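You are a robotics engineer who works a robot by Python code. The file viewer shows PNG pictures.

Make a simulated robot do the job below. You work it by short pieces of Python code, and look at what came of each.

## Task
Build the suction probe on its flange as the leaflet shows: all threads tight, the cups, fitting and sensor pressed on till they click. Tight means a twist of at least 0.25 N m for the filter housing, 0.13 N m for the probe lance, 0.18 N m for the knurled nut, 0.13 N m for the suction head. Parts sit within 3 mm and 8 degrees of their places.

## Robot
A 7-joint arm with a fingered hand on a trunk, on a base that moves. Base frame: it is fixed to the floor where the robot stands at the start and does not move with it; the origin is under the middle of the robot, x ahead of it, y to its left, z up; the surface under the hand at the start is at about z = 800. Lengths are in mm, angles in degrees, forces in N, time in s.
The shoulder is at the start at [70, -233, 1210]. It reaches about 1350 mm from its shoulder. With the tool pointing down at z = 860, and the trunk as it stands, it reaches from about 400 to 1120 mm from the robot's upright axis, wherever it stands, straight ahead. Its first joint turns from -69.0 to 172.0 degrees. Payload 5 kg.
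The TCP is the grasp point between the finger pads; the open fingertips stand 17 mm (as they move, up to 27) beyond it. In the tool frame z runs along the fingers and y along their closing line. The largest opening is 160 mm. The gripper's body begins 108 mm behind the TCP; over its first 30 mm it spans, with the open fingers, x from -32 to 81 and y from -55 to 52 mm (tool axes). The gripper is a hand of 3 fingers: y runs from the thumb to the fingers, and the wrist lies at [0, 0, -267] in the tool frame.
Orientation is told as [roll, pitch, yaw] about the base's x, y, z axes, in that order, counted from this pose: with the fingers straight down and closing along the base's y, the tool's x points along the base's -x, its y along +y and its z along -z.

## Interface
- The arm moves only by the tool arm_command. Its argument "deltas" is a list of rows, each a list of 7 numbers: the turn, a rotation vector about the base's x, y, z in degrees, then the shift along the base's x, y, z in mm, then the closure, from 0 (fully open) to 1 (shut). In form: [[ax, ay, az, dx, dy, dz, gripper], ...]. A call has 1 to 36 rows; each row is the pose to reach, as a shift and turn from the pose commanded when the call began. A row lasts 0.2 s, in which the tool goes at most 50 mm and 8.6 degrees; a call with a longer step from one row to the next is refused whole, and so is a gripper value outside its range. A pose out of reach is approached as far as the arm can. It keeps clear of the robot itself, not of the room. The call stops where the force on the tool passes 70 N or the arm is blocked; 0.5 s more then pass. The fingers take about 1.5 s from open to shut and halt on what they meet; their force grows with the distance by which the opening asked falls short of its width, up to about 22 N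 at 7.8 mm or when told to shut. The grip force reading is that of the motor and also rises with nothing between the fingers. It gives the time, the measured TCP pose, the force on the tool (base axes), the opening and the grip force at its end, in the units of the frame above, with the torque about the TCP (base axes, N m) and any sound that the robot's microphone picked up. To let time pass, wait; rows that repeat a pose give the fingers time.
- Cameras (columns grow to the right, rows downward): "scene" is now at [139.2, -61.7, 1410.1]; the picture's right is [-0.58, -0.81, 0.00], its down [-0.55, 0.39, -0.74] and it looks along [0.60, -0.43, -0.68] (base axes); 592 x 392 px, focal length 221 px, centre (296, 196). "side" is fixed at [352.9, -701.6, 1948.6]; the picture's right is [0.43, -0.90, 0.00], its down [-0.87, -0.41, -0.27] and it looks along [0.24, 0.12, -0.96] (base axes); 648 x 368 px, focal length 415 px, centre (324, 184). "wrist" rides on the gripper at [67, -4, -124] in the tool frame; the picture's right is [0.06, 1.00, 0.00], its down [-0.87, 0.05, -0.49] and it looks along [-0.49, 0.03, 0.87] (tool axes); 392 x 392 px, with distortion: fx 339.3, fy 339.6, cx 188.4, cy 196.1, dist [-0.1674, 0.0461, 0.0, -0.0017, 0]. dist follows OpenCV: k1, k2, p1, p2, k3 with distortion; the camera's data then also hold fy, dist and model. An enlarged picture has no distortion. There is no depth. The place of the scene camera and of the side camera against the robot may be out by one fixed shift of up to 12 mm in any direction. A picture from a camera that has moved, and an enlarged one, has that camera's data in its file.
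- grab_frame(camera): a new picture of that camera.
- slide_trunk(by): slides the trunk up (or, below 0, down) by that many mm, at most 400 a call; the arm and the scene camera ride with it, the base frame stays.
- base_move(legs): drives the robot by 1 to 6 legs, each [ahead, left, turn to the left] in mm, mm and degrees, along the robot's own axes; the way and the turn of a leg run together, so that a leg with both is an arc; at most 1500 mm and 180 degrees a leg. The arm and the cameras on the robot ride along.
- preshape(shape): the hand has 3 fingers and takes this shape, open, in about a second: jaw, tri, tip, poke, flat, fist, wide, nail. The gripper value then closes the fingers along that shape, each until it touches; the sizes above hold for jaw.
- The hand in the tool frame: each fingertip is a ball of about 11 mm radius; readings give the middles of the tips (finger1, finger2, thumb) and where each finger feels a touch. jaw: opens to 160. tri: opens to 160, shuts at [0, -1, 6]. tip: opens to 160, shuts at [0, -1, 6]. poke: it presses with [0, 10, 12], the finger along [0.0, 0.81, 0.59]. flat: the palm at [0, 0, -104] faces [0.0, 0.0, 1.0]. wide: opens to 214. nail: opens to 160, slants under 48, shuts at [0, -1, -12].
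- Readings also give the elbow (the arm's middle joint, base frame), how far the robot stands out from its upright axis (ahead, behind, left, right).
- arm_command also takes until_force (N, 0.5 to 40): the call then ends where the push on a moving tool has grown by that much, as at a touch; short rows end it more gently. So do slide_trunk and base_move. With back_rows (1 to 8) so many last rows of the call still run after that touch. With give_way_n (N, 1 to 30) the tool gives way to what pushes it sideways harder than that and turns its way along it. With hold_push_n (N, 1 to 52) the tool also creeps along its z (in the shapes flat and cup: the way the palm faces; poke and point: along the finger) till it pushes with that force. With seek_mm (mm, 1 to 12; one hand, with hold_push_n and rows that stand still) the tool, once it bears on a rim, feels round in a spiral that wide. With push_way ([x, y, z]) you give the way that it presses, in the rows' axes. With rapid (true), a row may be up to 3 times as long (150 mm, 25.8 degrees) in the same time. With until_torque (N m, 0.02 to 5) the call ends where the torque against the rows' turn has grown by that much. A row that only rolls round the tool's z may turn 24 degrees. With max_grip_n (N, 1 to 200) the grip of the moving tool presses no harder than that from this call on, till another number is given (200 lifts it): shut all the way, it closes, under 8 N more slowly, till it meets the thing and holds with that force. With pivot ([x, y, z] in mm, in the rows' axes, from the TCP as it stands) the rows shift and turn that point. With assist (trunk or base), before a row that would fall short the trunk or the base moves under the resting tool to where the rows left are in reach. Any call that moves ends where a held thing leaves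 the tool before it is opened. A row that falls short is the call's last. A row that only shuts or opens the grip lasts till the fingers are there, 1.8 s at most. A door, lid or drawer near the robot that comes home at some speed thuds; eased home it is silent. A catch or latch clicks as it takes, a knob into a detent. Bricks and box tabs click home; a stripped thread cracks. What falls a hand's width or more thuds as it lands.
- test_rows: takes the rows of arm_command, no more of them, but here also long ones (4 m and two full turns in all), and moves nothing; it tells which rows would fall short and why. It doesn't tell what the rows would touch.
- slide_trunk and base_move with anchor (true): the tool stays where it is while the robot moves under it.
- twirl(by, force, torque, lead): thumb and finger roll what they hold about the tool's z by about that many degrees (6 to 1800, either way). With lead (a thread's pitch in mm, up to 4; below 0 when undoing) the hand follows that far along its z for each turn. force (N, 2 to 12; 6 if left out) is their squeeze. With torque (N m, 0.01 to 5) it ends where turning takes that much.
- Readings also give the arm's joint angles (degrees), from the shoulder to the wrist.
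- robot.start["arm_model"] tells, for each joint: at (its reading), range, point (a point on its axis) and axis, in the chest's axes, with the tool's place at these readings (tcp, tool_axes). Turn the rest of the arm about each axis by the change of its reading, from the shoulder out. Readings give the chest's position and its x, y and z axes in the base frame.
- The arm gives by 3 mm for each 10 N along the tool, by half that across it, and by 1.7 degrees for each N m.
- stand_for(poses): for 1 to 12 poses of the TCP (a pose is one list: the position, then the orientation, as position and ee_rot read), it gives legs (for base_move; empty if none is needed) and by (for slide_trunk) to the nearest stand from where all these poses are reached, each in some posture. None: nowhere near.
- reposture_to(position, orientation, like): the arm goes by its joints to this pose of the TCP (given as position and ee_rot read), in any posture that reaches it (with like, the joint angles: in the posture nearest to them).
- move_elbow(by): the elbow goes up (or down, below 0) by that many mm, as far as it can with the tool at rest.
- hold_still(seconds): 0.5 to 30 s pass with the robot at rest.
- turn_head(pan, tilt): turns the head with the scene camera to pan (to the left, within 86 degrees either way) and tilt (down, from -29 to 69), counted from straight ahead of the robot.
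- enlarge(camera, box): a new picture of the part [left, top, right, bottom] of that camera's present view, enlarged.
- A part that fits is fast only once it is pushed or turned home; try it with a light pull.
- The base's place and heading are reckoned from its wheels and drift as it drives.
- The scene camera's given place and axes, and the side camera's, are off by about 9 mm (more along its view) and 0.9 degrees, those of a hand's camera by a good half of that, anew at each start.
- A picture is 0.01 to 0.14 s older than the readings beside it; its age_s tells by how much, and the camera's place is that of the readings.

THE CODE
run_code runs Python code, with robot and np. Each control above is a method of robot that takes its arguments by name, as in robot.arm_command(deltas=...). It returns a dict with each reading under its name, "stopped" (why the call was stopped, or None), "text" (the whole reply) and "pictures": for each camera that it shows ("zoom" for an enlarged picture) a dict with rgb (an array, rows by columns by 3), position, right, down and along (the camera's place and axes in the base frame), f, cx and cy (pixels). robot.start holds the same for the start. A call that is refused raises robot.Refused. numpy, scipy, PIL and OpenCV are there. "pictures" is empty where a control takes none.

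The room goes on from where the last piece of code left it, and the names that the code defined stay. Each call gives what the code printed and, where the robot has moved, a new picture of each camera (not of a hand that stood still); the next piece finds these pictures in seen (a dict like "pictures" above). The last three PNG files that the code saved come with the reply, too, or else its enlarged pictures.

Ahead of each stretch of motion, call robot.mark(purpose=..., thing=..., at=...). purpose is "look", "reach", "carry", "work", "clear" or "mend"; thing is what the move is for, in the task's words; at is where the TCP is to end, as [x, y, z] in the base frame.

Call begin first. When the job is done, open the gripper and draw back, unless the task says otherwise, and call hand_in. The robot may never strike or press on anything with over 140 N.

Request:
begin()

```text
The code runs in /workdir/runs/start0.
time: 0.0
position: [679.9, 140.2, 1081.4]
ee_rot: [0.2, 0.2, 0.0]
wrist_force: [0.2, 0.3, -0.1]
ft_torque: [-0.01, -0.01, 0.05]
grip_width: 159.6
grasp_force: 0.1
shape: jaw
fingertips: [[14.6, 89.9, 7.0], [-15.4, 89.8, 6.9], [-0.5, -92.4, 4.6]]
joint angles: [117.0, 8.3, -96.7, 97.7, -83.7, 25.9, 89.2]
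elbow: [570.7, -277.2, 1460.1]
trunk travel left (down, up): [-600.0, 340.0]
robot x, y, heading: [0.6, 0.2, -0.3]
stands out: [731.0, 280.0, 280.0, 347.0]
chest position: [6.2, -1.3, 1209.6]
chest axes: [[1.0, 0.0, -0.0047], [0.0, 1.0, 0.0016], [0.0047, -0.0016, 1.0]]
head pan, tilt: [-35.8, 42.3]
at 0 s; pictures: scene, wrist, side
```

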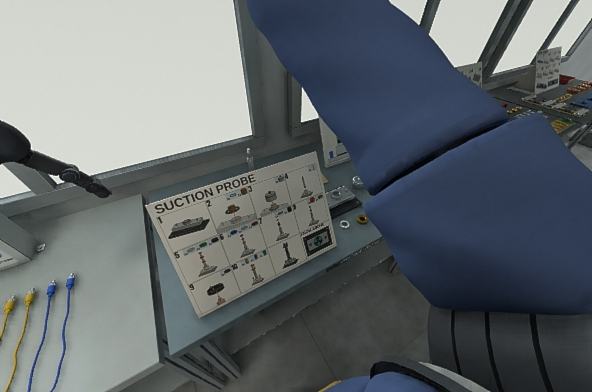

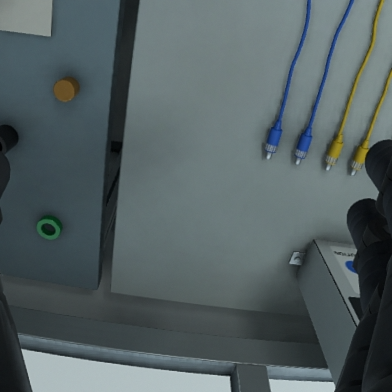

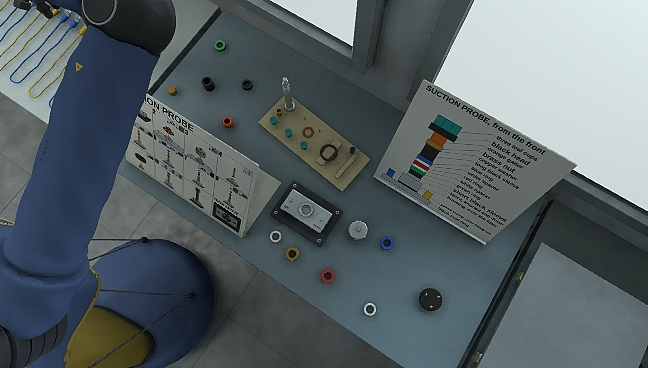

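```python
from PIL import Image
import cv2, json
print({k:v for k,v in robot.start.items() if k not in ('pictures',)})
def save(p,name):
    Image.fromarray(p['rgb']).save(name)
r=robot.enlarge(camera='scene',box=[140,140,345,325]); p=r['pictures']['zoom']; print(p['rgb'].shape); save(p,'a.png')
r=robot.enlarge(camera='side',box=[365,70,585,250]); p=r['pictures']['zoom']; save(p,'b.png')
r=robot.enlarge(camera='side',box=[250,65,380,200]); p=r['pictures']['zoom']; save(p,'c.png')
print({k:v for k,v in p.items() if k!='rgb'})
```

```text
{'stopped': None, 'text': 'time: 0.0\nposition: [679.9, 140.2, 1081.4]\nee_rot: [0.2, 0.2, 0.0]\nwrist_force: [0.2, 0.3, -0.1]\nft_torque: [-0.01, -0.01, 0.05]\ngrip_width: 159.6\ngrasp_force: 0.1\nshape: jaw\nfingertips: [[14.6, 89.9, 7.0], [-15.4, 89.8, 6.9], [-0.5, -92.4, 4.6]]\njoint angles: [117.0, 8.3, -96.7, 97.7, -83.7, 25.9, 89.2]\nelbow: [570.7, -277.2, 1460.1]\ntrunk travel left (down, up): [-600.0, 340.0]\nrobot x, y, heading: [0.6, 0.2, -0.3]\nstands out: [731.0, 280.0, 280.0, 347.0]\nchest position: [6.2, -1.3, 1209.6]\nchest axes: [[1.0, 0.0, -0.0047], [0.0, 1.0, 0.0016], [0.0047, -0.0016, 1.0]]\nhead pan, tilt: [-35.8, 42.3]', 'time': 0.0, 'position': [679.9, 140.2, 1081.4], 'ee_rot': [0.2, 0.2, 0.0], 'wrist_force': [0.2, 0.3, -0.1], 'ft_torque': [-0.01, -0.01, 0.05], 'grip_width': 159.6, 'grasp_force': 0.1, 'shape': 'jaw', 'fingertips': [[14.6, 89.9, 7.0], [-15.4, 89.8, 6.9], [-0.5, -92.4, 4.6]], 'joint angles': [117.0, 8.3, -96.7, 97.7, -83.7, 25.9, 89.2], 'elbow': [570.7, -277.2, 1460.1], 'trunk travel left (down, up)': [-600.0, 340.0], 'robot x, y, heading': [0.6, 0.2, -0.3], 'stands out': [731.0, 280.0, 280.0, 347.0], 'chest position': [6.2, -1.3, 1209.6], 'chest axes': [[1.0, 0.0, -0.0047], [0.0, 1.0, 0.0016], [0.0047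, -0.0016, 1.0]], 'head pan, tilt': [-35.8, 42.3], 'arm_model': {'at': [116.97, 8.34, -96.73, 97.7, -83.71, 25.85, 89.2], 'range': [[-66.0, 170.0], [-23.0, 147.0], [-147.0, 147.0], [2.0, 144.0], [-84.0, 84.0], [-115.0, 115.0], [-172.0, 172.0]], 'point': [[64.3, -143.4, 1.1], [64.3, -231.3, 1.2], [212.5, -255.6, 77.5], [565.2, -275.4, 254.1], [625.4, 145.4, 228.4], [667.2, 144.7, 143.9], [667.7, 144.5, 88.9]], 'axis': [[0.0, -1.0, 0.0016], [0.4577, -0.0014, -0.8891], [0.8797, -0.1444, 0.4531], [-0.4394, 0.1174, 0.8906], [0.8961, -0.0115, 0.4436], [0.0139, 0.9999, -0.002], [0.0084, -0.0021, -1.0]], 'slides': [False, False, False, False, False, False, False], 'tcp': [669.5, 144.1, -122.8], 'tool_axes': [[-1.0, -0.0001, -0.0084], [0.0, 1.0, -0.0021], [0.0084, -0.0021, -1.0]]}}
(392, 592, 3)
{'position': array([ 352.9, -701.6, 1948.6]), 'right': array([ 0.4285, -0.9035,  0.    ]), 'down': array([-0.8699, -0.4126, -0.2703]), 'along': array([ 0.2442,  0.1158, -0.9628]), 'f': 1131.8, 'cx': 348.5, 'cy': 324.4, 'age_s': 0.1}
at 0 s; pictures: a.png, b.png, c.png
```

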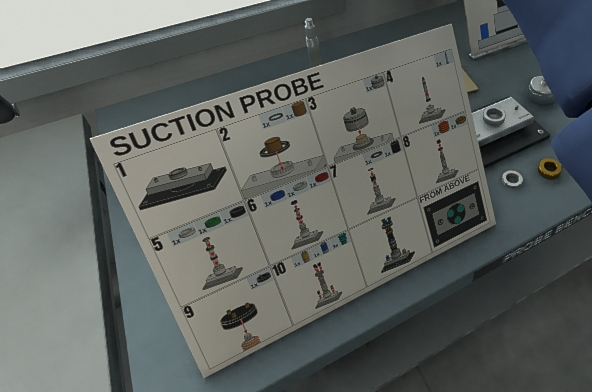

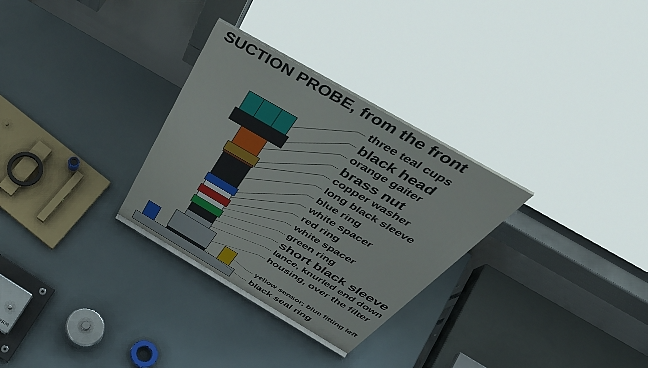

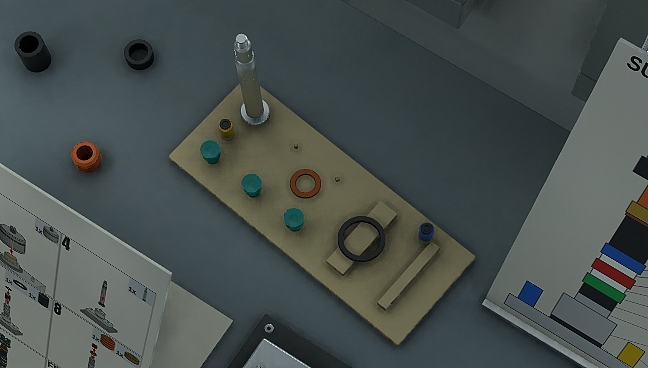

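```python
def zoom(cam,box,name=None,up=1):
    r=robot.enlarge(camera=cam,box=box); p=r['pictures']['zoom']
    if name:
        im=Image.fromarray(p['rgb'])
        if up!=1: im=im.resize((int(im.width*up),int(im.height*up)),Image.LANCZOS)
        im.save(name)
    return p
zoom('scene',[205,160,305,226],'a.png',2)
zoom('scene',[165,215,265,281],'b.png',2)
zoom('scene',[240,190,340,256],'c.png',2)
```

```text
at 0 s; pictures: a.png, b.png, c.png
```

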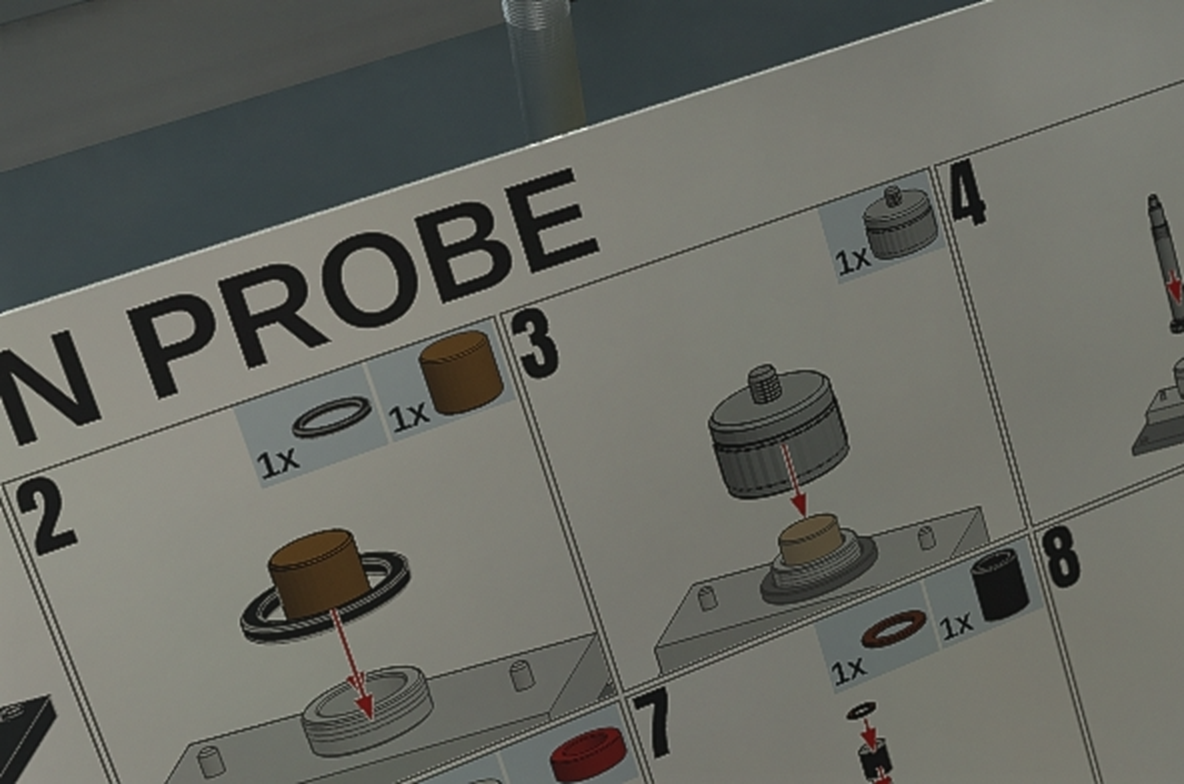

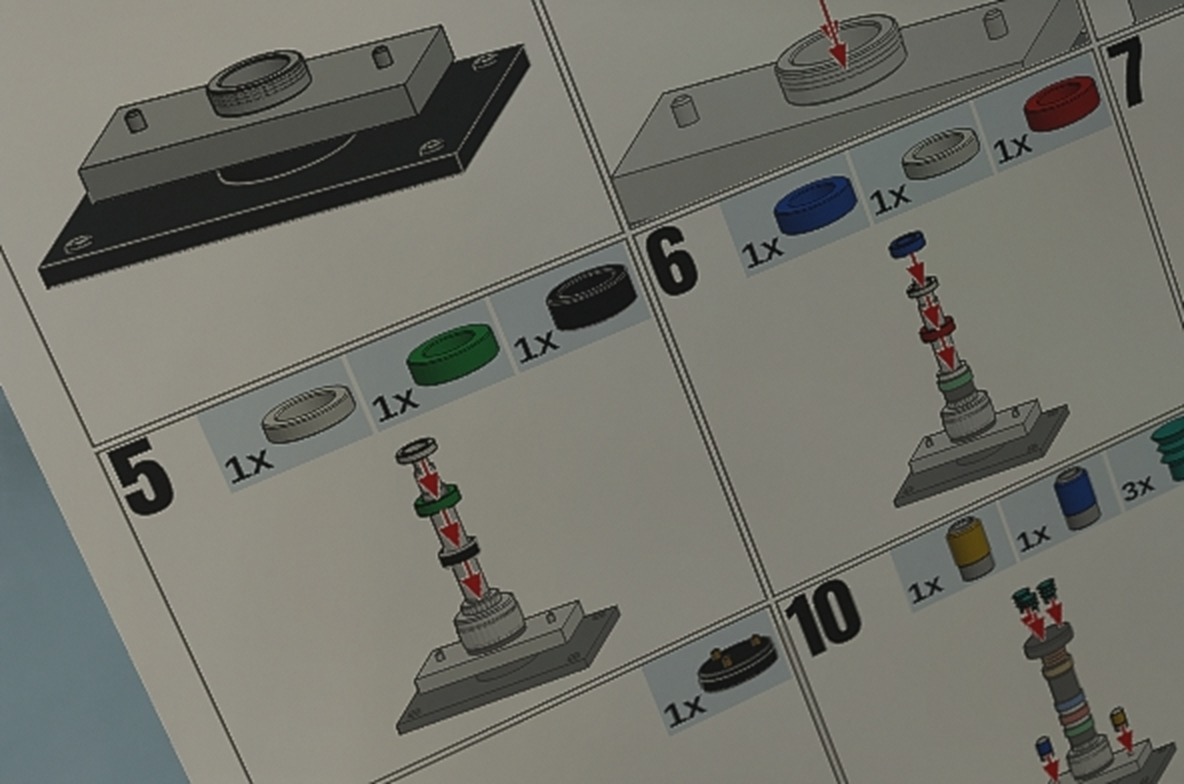

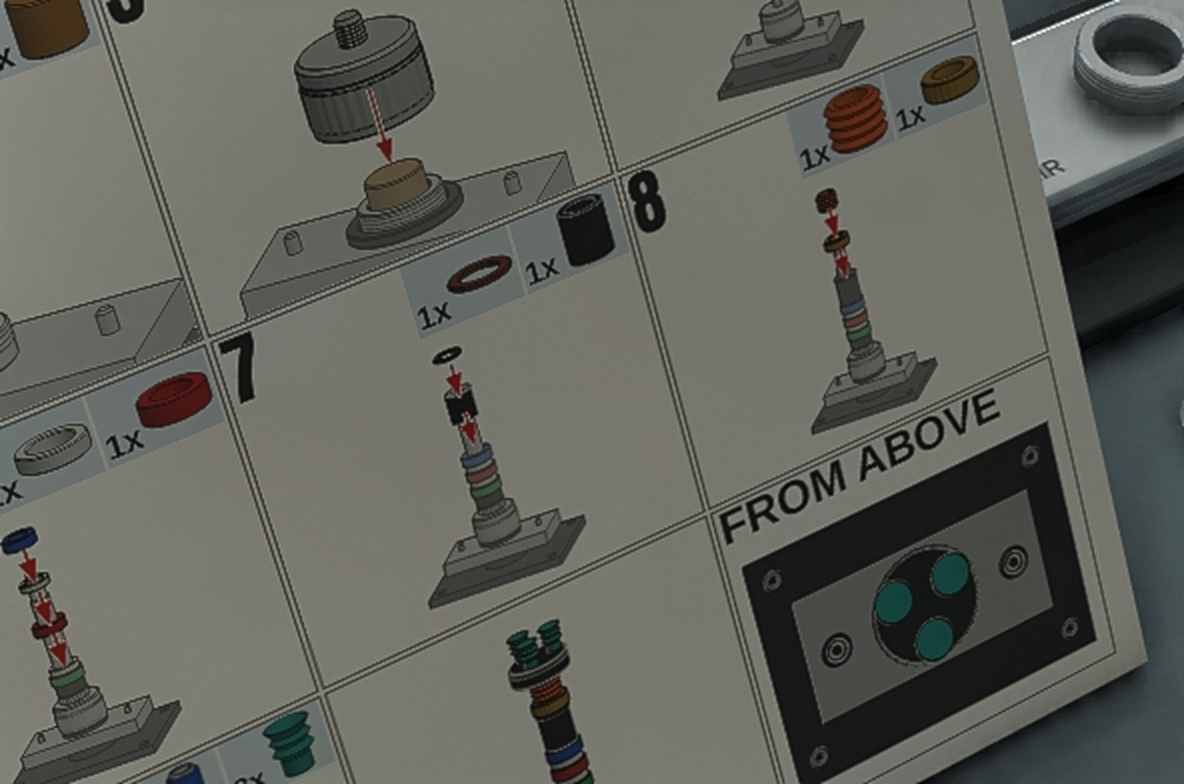

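```python
zoom('scene',[190,250,290,316],'a.png',2)
zoom('scene',[265,215,345,275],'b.png',2)
zoom('side',[385,100,505,225],'c.png',2.5)
```

```text
at 0 s; pictures: a.png, b.png, c.png
```

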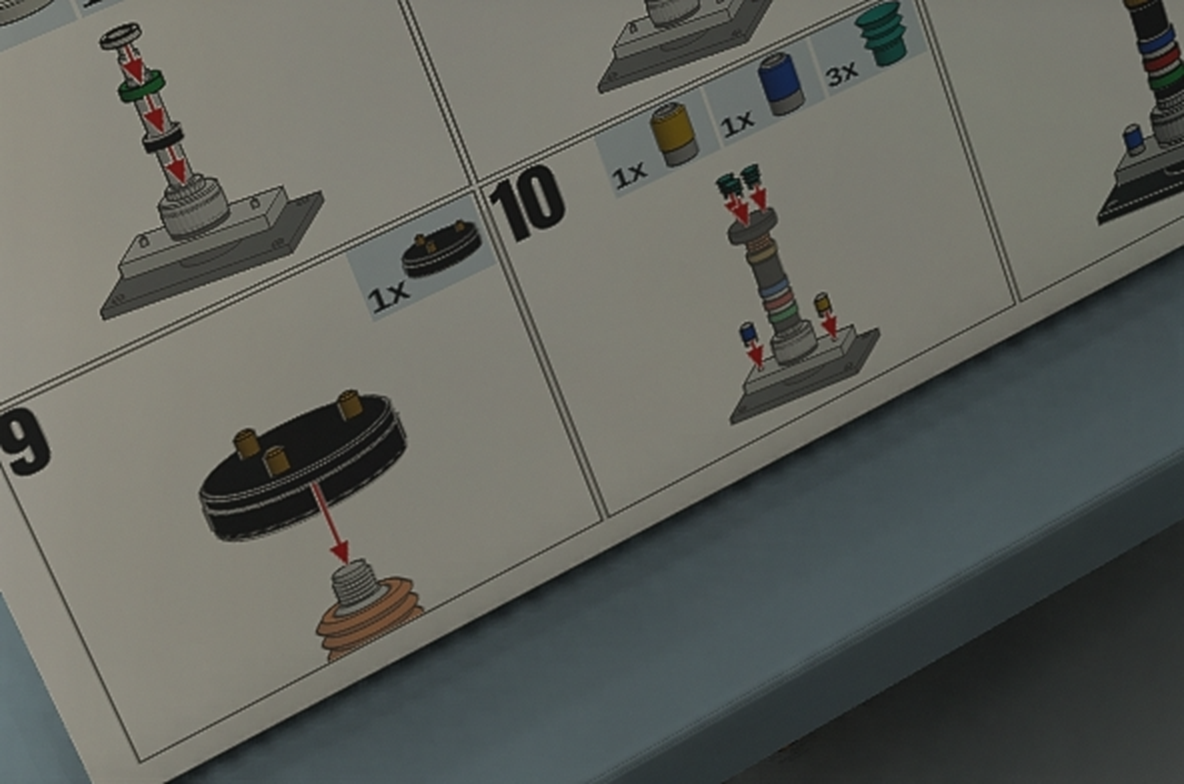

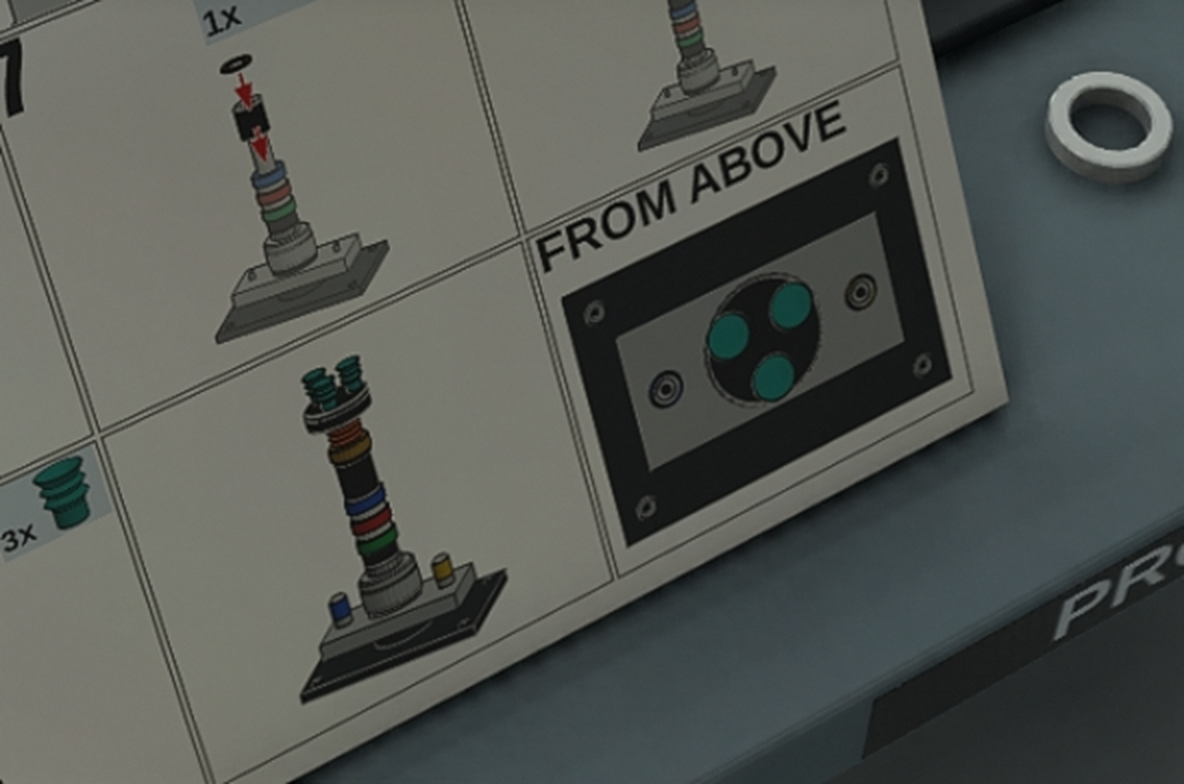

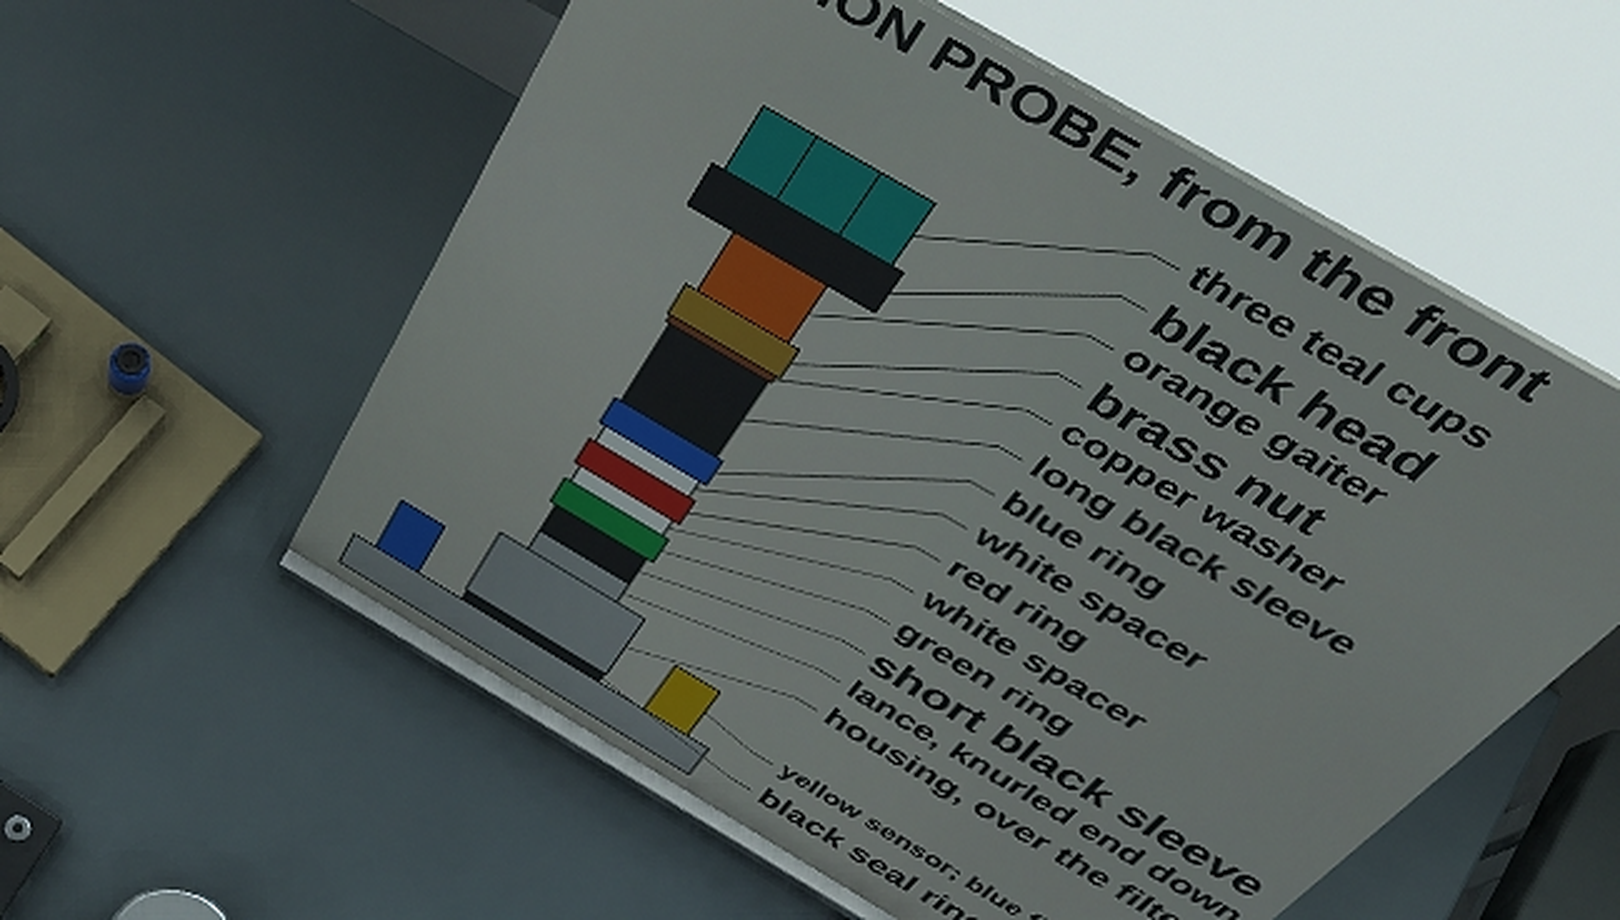

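```python
zoom('side',[255,175,375,270],'a.png',2)
zoom('side',[300,210,460,330],'b.png',2)
zoom('side',[150,30,300,140],'c.png',2)
```

```text
at 0 s; pictures: a.png, b.png, c.png
```

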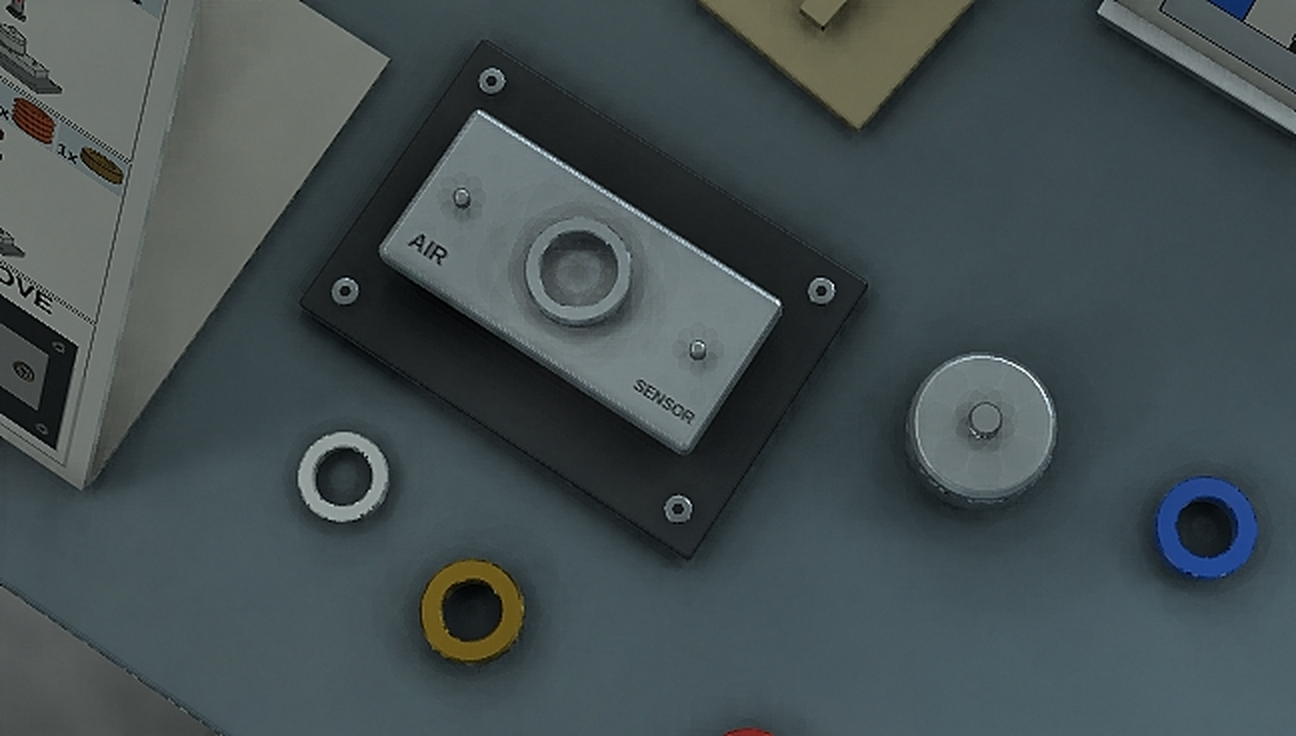

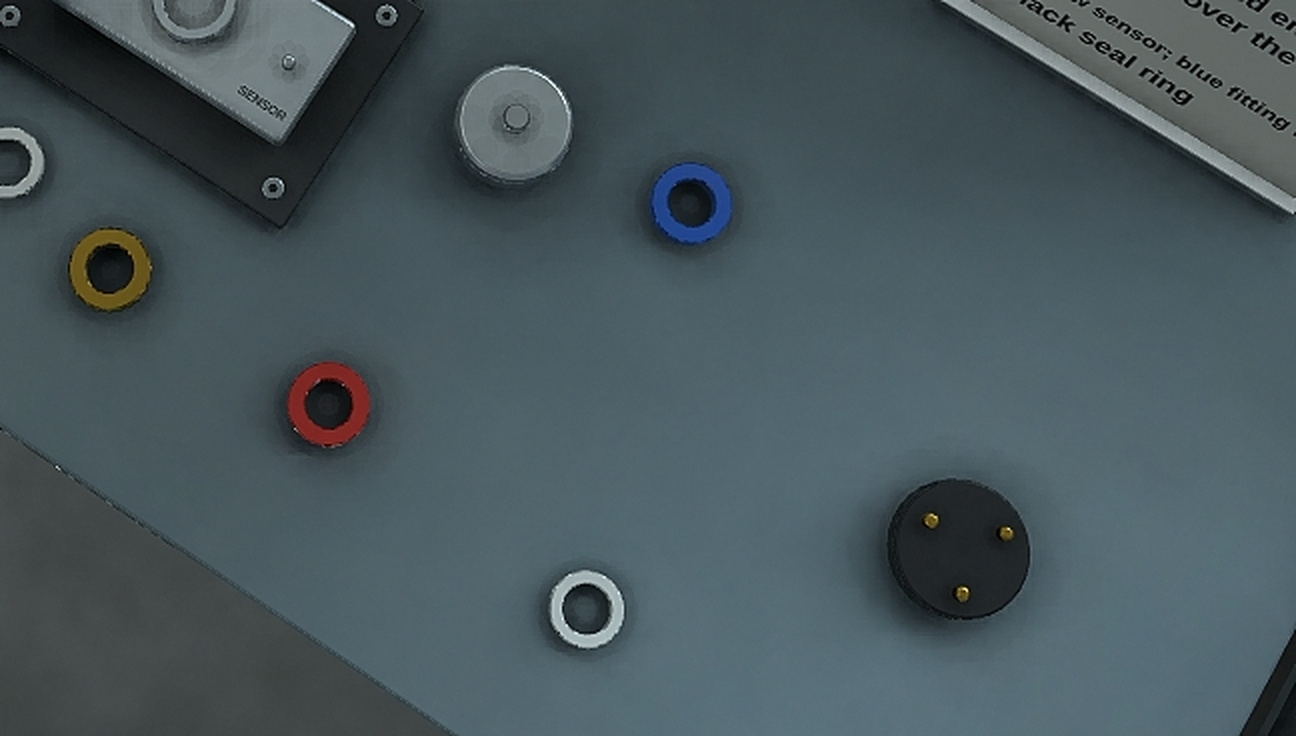

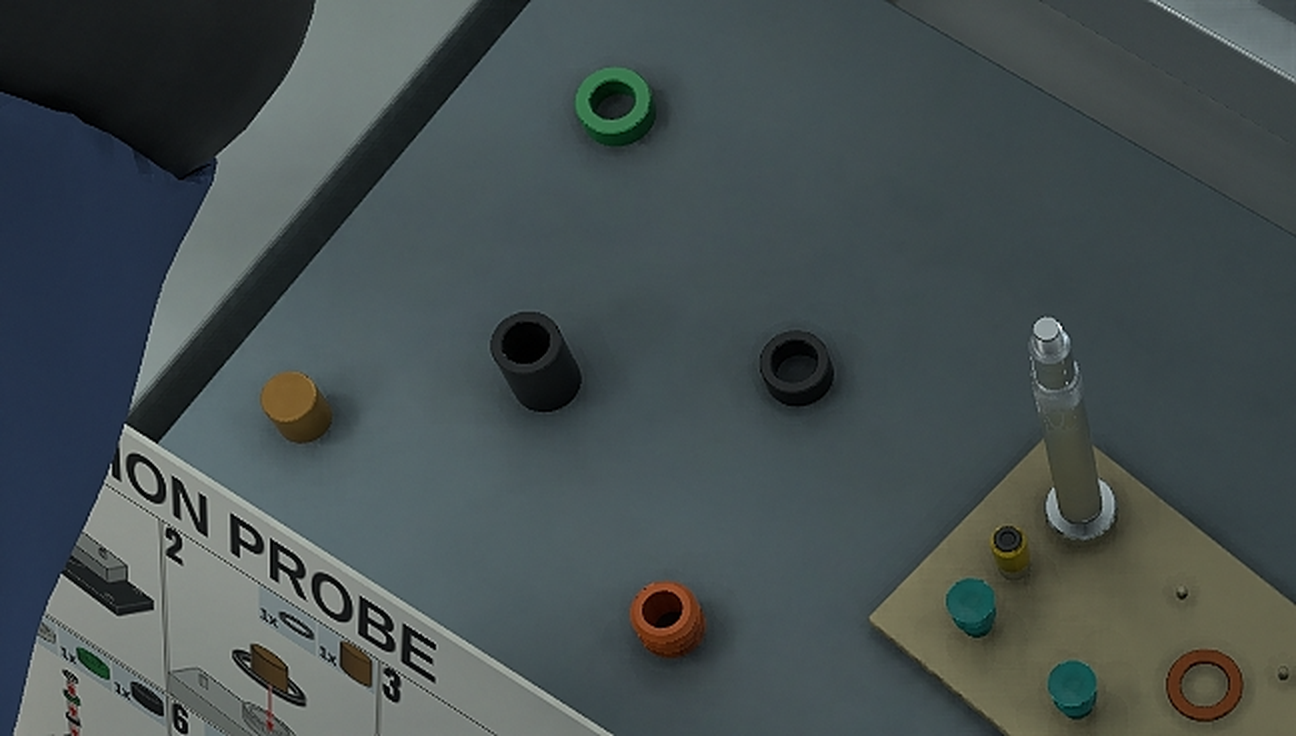

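```python
zoom('side',[255,72,335,140],'a.png',2)
zoom('side',[290,115,380,195],'b.png',2)
zoom('scene',[280,158,330,205],'c.png',2)
```

```text
at 0 s; pictures: a.png, b.png, c.png
```

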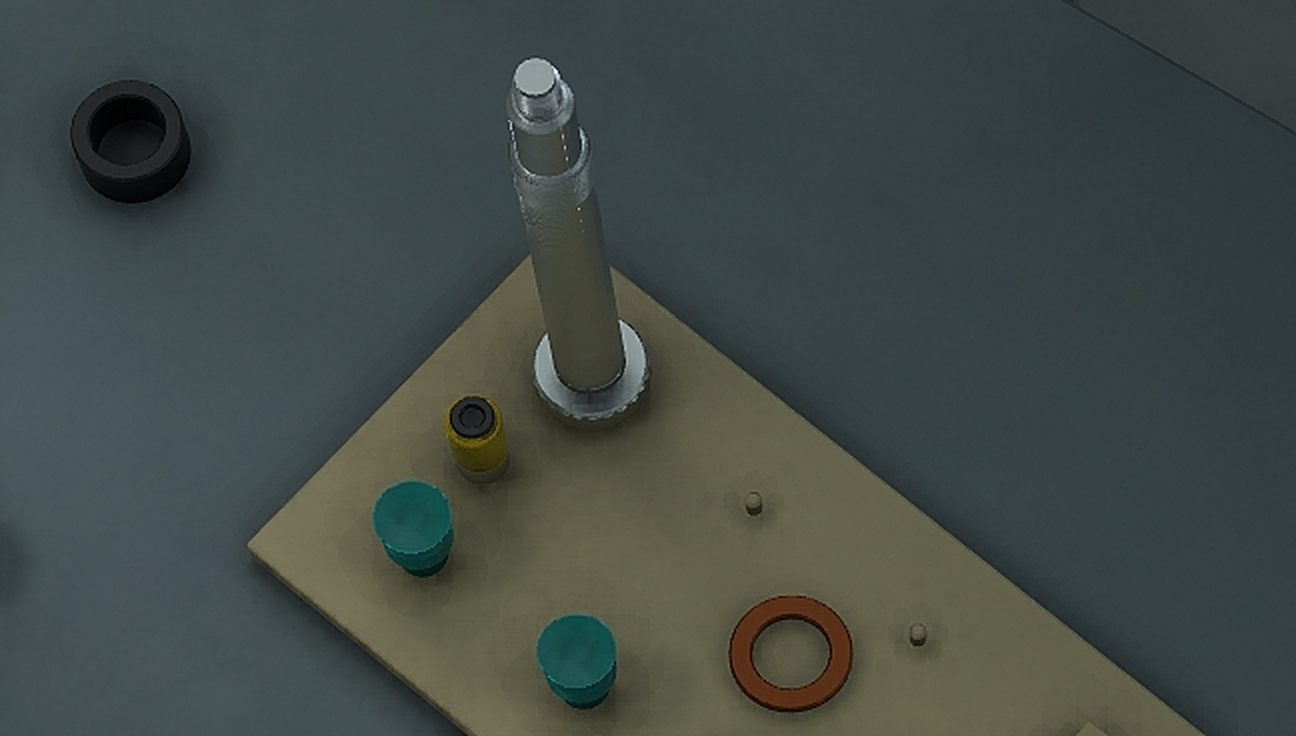

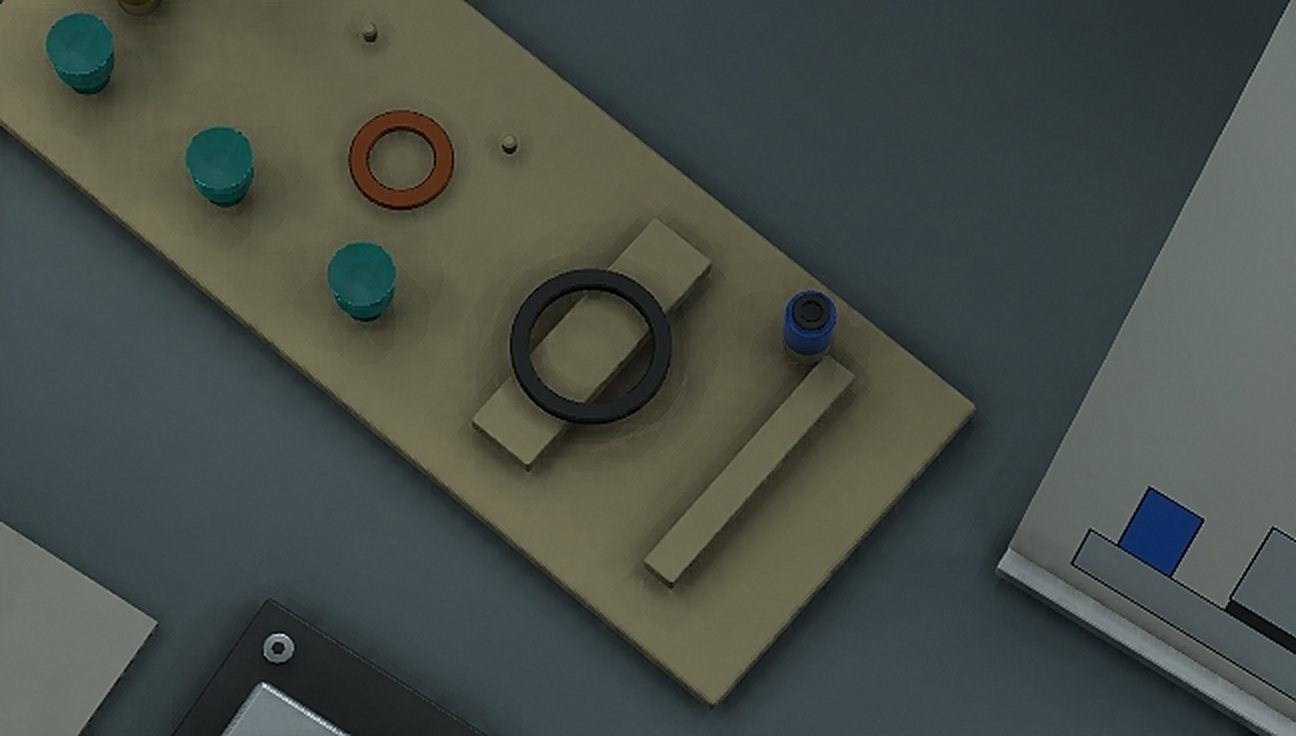

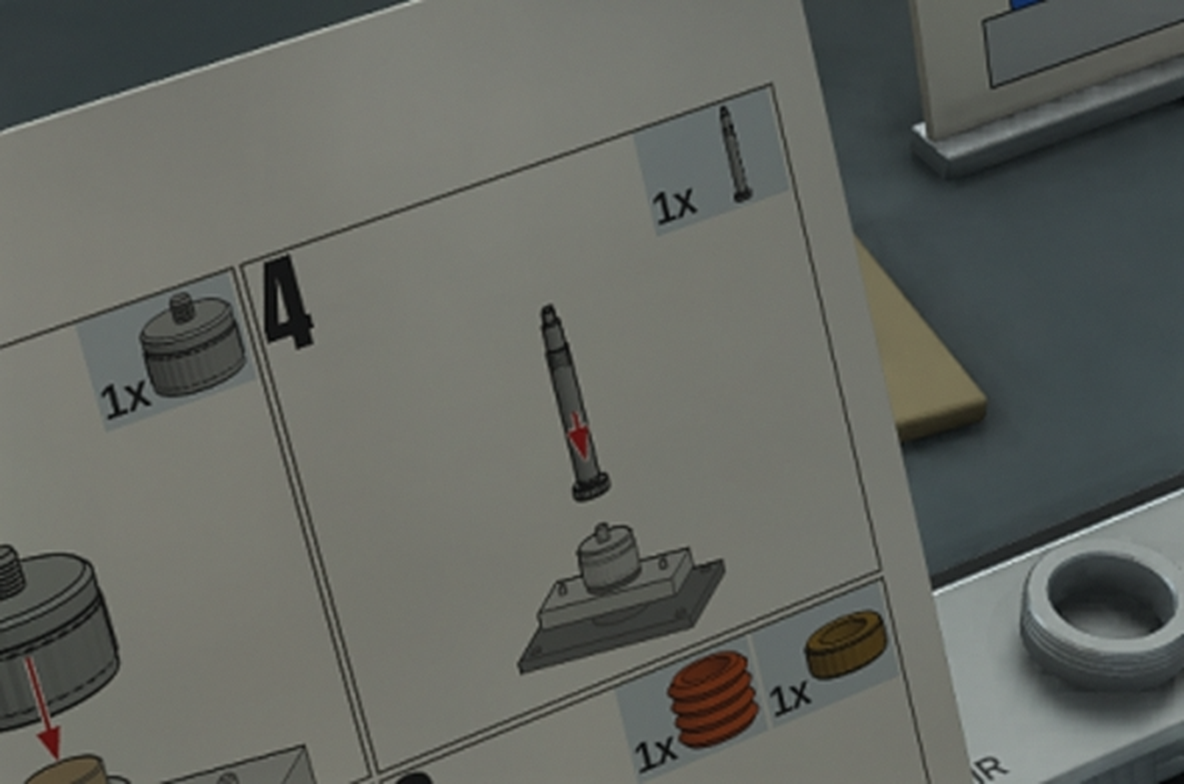

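```python
from scipy.spatial.transform import Rotation as Rot
np.set_printoptions(precision=2,suppress=True,linewidth=150)
def ray(p,u,v):
    if 'dist' in p and p.get('dist') is not None and np.any(np.array(p['dist'])!=0):
        K=np.array([[p['f'],0,p['cx']],[0,p.get('fy',p['f']),p['cy']],[0,0,1]])
        x,y=cv2.undistortPoints(np.array([[[u,v]]],float),K,np.array(p['dist'],float))[0,0]
    else:
        x=(u-p['cx'])/p['f']; y=(v-p['cy'])/p['f']
    d=x*np.array(p['right'])+y*np.array(p['down'])+np.array(p['along'])
    return np.array(p['position'],float), d/np.linalg.norm(d)
def onz(p,u,v,z):
    o,d=ray(p,u,v); return o+d*(z-o[2])/d[2]
def proj(p,X):
    X=np.atleast_2d(np.array(X,float))-np.array(p['position'])
    c=np.stack([X@np.array(p['right']),X@np.array(p['down']),X@np.array(p['along'])],1)
    if 'dist' in p and p.get('dist') is not None:
        K=np.array([[p['f'],0,p['cx']],[0,p.get('fy',p['f']),p['cy']],[0,0,1]])
        return cv2.projectPoints(c,np.zeros(3),np.zeros(3),K,np.array(p['dist'],float))[0][:,0]
    return np.stack([p['cx']+p['f']*c[:,0]/c[:,2],p['cy']+p['f']*c[:,1]/c[:,2]],1)
def tri(*rs):
    A=np.zeros((3,3));b=np.zeros(3)
    for o,d in rs:
        M=np.eye(3)-np.outer(d,d);A+=M;b+=M@o
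    X=np.linalg.solve(A,b)
    return X,[round(float(np.linalg.norm(np.cross(X-o,d))),2) for o,d in rs]
P0=robot.start['pictures']
for k in P0: print(k,{a:b for a,b in P0[k].items() if a!='rgb'})
S=P0['side'];C=P0['scene'];W=P0['wrist']
print('green',tri(ray(S,221,45.5),ray(W,49,227)))
print('filter',tri(ray(S,172,90),ray(W,65,90)))
print('white',tri(ray(S,275.5,236.5),ray(C,345,224)))
print('nut',tri(ray(S,292.5,254),ray(C,362.5,218.5)))
print('lancetop',tri(ray(S,285,79),ray(C,249.5,149)))
print('boss',tri(ray(S,306,210),ray(C,336,192)))
for n,(u,v) in dict(green=(221,45.5),filt=(172,90),long=(209,86),short=(247,86),gaiter=(228,123),lance=(290,106),yellow=(280,113),cup1=(274,121),cup2=(289,134),cup3=(304,147),washer=(309,132),seal=(328,152),bluefit=(352,151),boss=(306,210),white1=(275.5,236.5),nut=(292.5,254),red=(328,276),white2=(370,310),housing=(358,231),blue=(388,243),head=(430,299),
   leafA_br=(244,238),leafA_foot=(282,183),leafB_bl=(374,177),leafB_br=(485,243),tab_fl=(150,98),tab_bl=(218,8),tab_front=(400,367),tab_br=(550,205)).items():
    print(n,onz(S,u,v,800))
print('leafA top right',tri(ray(S,259,164),ray(C,316,151)))
print('leafA bot right',tri(ray(S,244,238),ray(C,337,245)))
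print('leafA top left',onz(C,146,205,950), 'bl',onz(C,198,318,800))
```

```text
scene {'position': array([ 139.2,  -61.7, 1410.1]), 'right': array([-0.58, -0.81,  0.  ]), 'down': array([-0.55,  0.39, -0.74]), 'along': array([ 0.6 , -0.43, -0.68]), 'f': 221.0, 'cx': 296.0, 'cy': 196.0, 'age_s': 0.106}
wrist {'position': array([ 613.3,  137.2, 1204.8]), 'right': array([-0.06,  1.  ,  0.  ]), 'down': array([0.87, 0.05, 0.49]), 'along': array([ 0.49,  0.03, -0.87]), 'f': 339.3, 'cx': 188.4, 'cy': 196.1, 'fy': 339.6, 'dist': array([-0.17,  0.05,  0.  , -0.  ,  0.  ]), 'model': 'radial', 'age_s': 0.12}
side {'position': array([ 352.9, -701.6, 1948.6]), 'right': array([ 0.43, -0.9 ,  0.  ]), 'down': array([-0.87, -0.41, -0.27]), 'along': array([ 0.24,  0.12, -0.96]), 'f': 415.2, 'cx': 324.0, 'cy': 184.0, 'age_s': 0.1}
green (array([924.6 , -62.05, 777.95]), [2.36, 2.36])
filter (array([711.49,  -9.22, 791.98]), [5.85, 5.85])
white (array([ 451.66, -506.1 ,  802.39]), [2.23, 2.23])
nut (array([ 428.88, -570.83,  809.82]), [2.77, 2.77])
lancetop (array([ 827.19, -357.11,  971.36]), [13.71, 13.71])
boss (array([ 550.64, -553.61,  856.23]), [7.81, 7.81])
green [916.35 -73.01 800.  ]
filt [715.05 -13.7  800.  ]
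long [ 775.59 -109.5   800.  ]
short [ 825.7  -215.15  800.  ]
gaiter [ 692.5  -222.15  800.  ]
lance [ 822.07 -364.97  800.  ]
yellow [ 788.42 -348.09  800.  ]
cup1 [ 757.36 -343.72  800.  ]
cup2 [ 739.17 -403.23  800.  ]
cup3 [ 721.3  -461.67  800.  ]
washer [ 770.41 -454.17  800.  ]
seal [ 737.45 -532.24  800.  ]
bluefit [ 770.5  -594.63  800.  ]
boss [ 553.55 -550.21  800.  ]
white1 [ 449.85 -506.71  800.  ]
nut [ 426.98 -570.85  800.  ]
red [ 415.32 -684.    800.  ]
white2 [ 383.34 -821.99  800.  ]
housing [ 561.97 -707.26  800.  ]
blue [ 567.01 -795.78  800.  ]
head [ 477.6  -955.24  800.  ]
leafA_br [ 408.72 -429.72  800.  ]
leafA_foot [ 595.18 -453.07  800.  ]
leafB_bl [ 725.04 -684.87  800.  ]
leafB_br [  681.86 -1037.94   800.  ]
tab_fl [662.98  32.92 800.  ]
tab_bl [1034.77    4.39  800.  ]
tab_front [ 288.38 -947.29  800.  ]
tab_br [  862.75 -1168.41   800.  ]
leafA top right (array([ 559.5 , -442.05, 1069.06]), [4.5, 4.5])
leafA bot right (array([ 409.73, -427.18,  790.43]), [0.6, 0.6])
leafA top left [771.46  26.33 950.  ] bl [450.75  20.47 800.  ]
at 0 s; pictures: none, as the robot has not moved
```

```python
AM=robot.start['arm_model']
AT=np.array(AM['at']);PT=np.array(AM['point']);AX=np.array(AM['axis']);RG=np.array(AM['range'])
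def fk(q,chest=None,cax=None):
    chest=np.array(robot.start['chest position'] if chest is None else chest)
    cax=np.array(robot.start['chest axes'] if cax is None else cax).T
    R=np.eye(3);t=np.zeros(3);pts=[]
    for i in range(7):
        pts.append(R@PT[i]+t)
        Ri=Rot.from_rotvec(AX[i]/np.linalg.norm(AX[i])*np.radians(q[i]-AT[i])).as_matrix()
        t=R@(PT[i]-Ri@PT[i])+t;R=R@Ri
    tcp=R@np.array(AM['tcp'])+t;TR=R@np.array(AM['tool_axes']).T
    return cax@tcp+chest,cax@TR,np.array([cax@p+chest for p in pts])
R0=np.diag([-1.,1,-1])
def RM(rpy): return Rot.from_euler('xyz',rpy,degrees=True).as_matrix()@R0
print(fk(AT))
parts=dict(green=(916,-68),filt=(712,-12),long=(775,-108),short=(825,-213),gaiter=(692,-222),lance=(822,-363),yellow=(788,-348),cup1=(757,-344),seal=(737,-532),bluefit=(770,-594),boss=(552,-552),white1=(450,-507),nut=(427,-571),red=(415,-684),white2=(383,-822),housing=(562,-707),blue=(567,-796),head=(478,-955))
p0=np.array(robot.start['position'])
for n,(x,y) in parts.items():
    rows=[[0,0,0,x-p0[0],y-p0[1],0,0],[0,0,0,x-p0[0],y-p0[1],812-p0[2],0]]
    r=robot.test_rows(deltas=rows)
    print(n,r['text'][:300])
print(robot.stand_for(poses=[[x,y,812,0,0,0] for x,y in list(parts.values())[::2]]+[[552,-552,1080,0,0,0]])['text'])
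```

```text
(array([ 675.12,  143.  , 1083.88]), array([[-1., -0.,  0.],
       [-0.,  1., -0.],
       [-0., -0., -1.]]), array([[  70.51, -144.7 , 1210.17],
       [  70.51, -232.6 , 1210.13],
       [ 219.06, -257.02, 1285.69],
       [ 572.59, -277.11, 1460.6 ],
       [ 632.67,  143.73, 1435.29],
       [ 674.08,  143.17, 1350.6 ],
       [ 674.32,  143.06, 1295.59]]))
green every row is in reach
fingertips at the last pose, as now bent (base frame): [[900.0, 24.0, 805.0], [930.0, 24.0, 805.0], [915.0, -158.0, 807.0]]
filt every row is in reach
fingertips at the last pose, as now bent (base frame): [[696.0, 80.0, 805.0], [726.0, 80.0, 805.0], [711.0, -102.0, 807.0]]
long every row is in reach
fingertips at the last pose, as now bent (base frame): [[759.0, -16.0, 805.0], [789.0, -16.0, 805.0], [774.0, -198.0, 807.0]]
short every row is in reach
fingertips at the last pose, as now bent (base frame): [[809.0, -121.0, 805.0], [839.0, -121.0, 805.0], [824.0, -303.0, 807.0]]
gaiter every row is in reach
fingertips at the last pose, as now bent (base frame): [[676.0, -130.0, 805.0], [706.0, -130.0, 805.0], [691.0, -312.0, 807.0]]
lance every row is in reach
fingertips at the last pose, as now bent (base frame): [[806.0, -271.0, 805.0], [836.0, -271.0, 805.0], [821.0, -453.0, 807.0]]
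yellow every row is in reach
fingertips at the last pose, as now bent (base frame): [[772.0, -256.0, 805.0], [802.0, -256.0, 805.0], [787.0, -438.0, 807.0]]
cup1 every row is in reach
fingertips at the last pose, as now bent (base frame): [[741.0, -252.0, 805.0], [771.0, -252.0, 805.0], [756.0, -434.0, 807.0]]
seal every row is in reach
fingertips at the last pose, as now bent (base frame): [[721.0, -440.0, 805.0], [751.0, -440.0, 805.0], [736.0, -622.0, 807.0]]
bluefit every row is in reach
fingertips at the last pose, as now bent (base frame): [[754.0, -502.0, 805.0], [784.0, -502.0, 805.0], [769.0, -684.0, 807.0]]
boss would fall short: row 1, 2 (row 1: joint 3, 5 at its end (1 is at the shoulder); short by 65.0 mm and 0.0 degrees; another posture of the arm reaches the last pose; with assist the robot looks for a place from which the rows are in reach)
fingertips at the last pose, as now bent (base frame): [[536.
white1 would fall short: row 1, 2 (row 1: joint 3, 5 at its end (1 is at the shoulder); short by 79.0 mm and 0.0 degrees; another posture of the arm reaches the last pose; with assist the robot looks for a place from which the rows are in reach)
fingertips at the last pose, as now bent (base frame): [[434.
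nut would fall short: row 1, 2 (row 1: joint 3, 5 at its end (1 is at the shoulder); short by 147.0 mm and 0.0 degrees; another posture of the arm reaches the last pose; with assist the robot looks for a place from which the rows are in reach)
fingertips at the last pose, as now bent (base frame): [[411
red would fall short: row 1, 2 (row 1: joint 3, 5 at its end (1 is at the shoulder); short by 255.0 mm and 0.0 degrees; another posture of the arm reaches the last pose; with assist the robot looks for a place from which the rows are in reach)
fingertips at the last pose, as now bent (base frame): [[399
white2 would fall short: row 1, 2 (row 1: joint 3, 5 at its end (1 is at the shoulder); short by 395.0 mm and 0.0 degrees; another posture of the arm reaches the last pose; with assist the robot looks for a place from which the rows are in reach)
fingertips at the last pose, as now bent (base frame): [[367
housing would fall short: row 1, 2 (row 1: joint 3, 5 at its end (1 is at the shoulder); short by 201.0 mm and 0.0 degrees; another posture of the arm reaches the last pose; with assist the robot looks for a place from which the rows are in reach)
fingertips at the last pose, as now bent (base frame): [[546
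blue would fall short: row 1, 2 (row 1: joint 3, 5 at its end (1 is at the shoulder); short by 280.0 mm and 0.0 degrees; another posture of the arm reaches the last pose; with assist the robot looks for a place from which the rows are in reach)
fingertips at the last pose, as now bent (base frame): [[551
head would fall short: row 1, 2 (row 1: joint 3, 5 at its end (1 is at the shoulder); short by 474.0 mm and 0.0 degrees; another posture of the arm reaches the last pose; with assist the robot looks for a place from which the rows are in reach)
fingertips at the last pose, as now bent (base frame): [[462
legs: []
by: 0.0
at 0 s; pictures: scene, wrist, side
```

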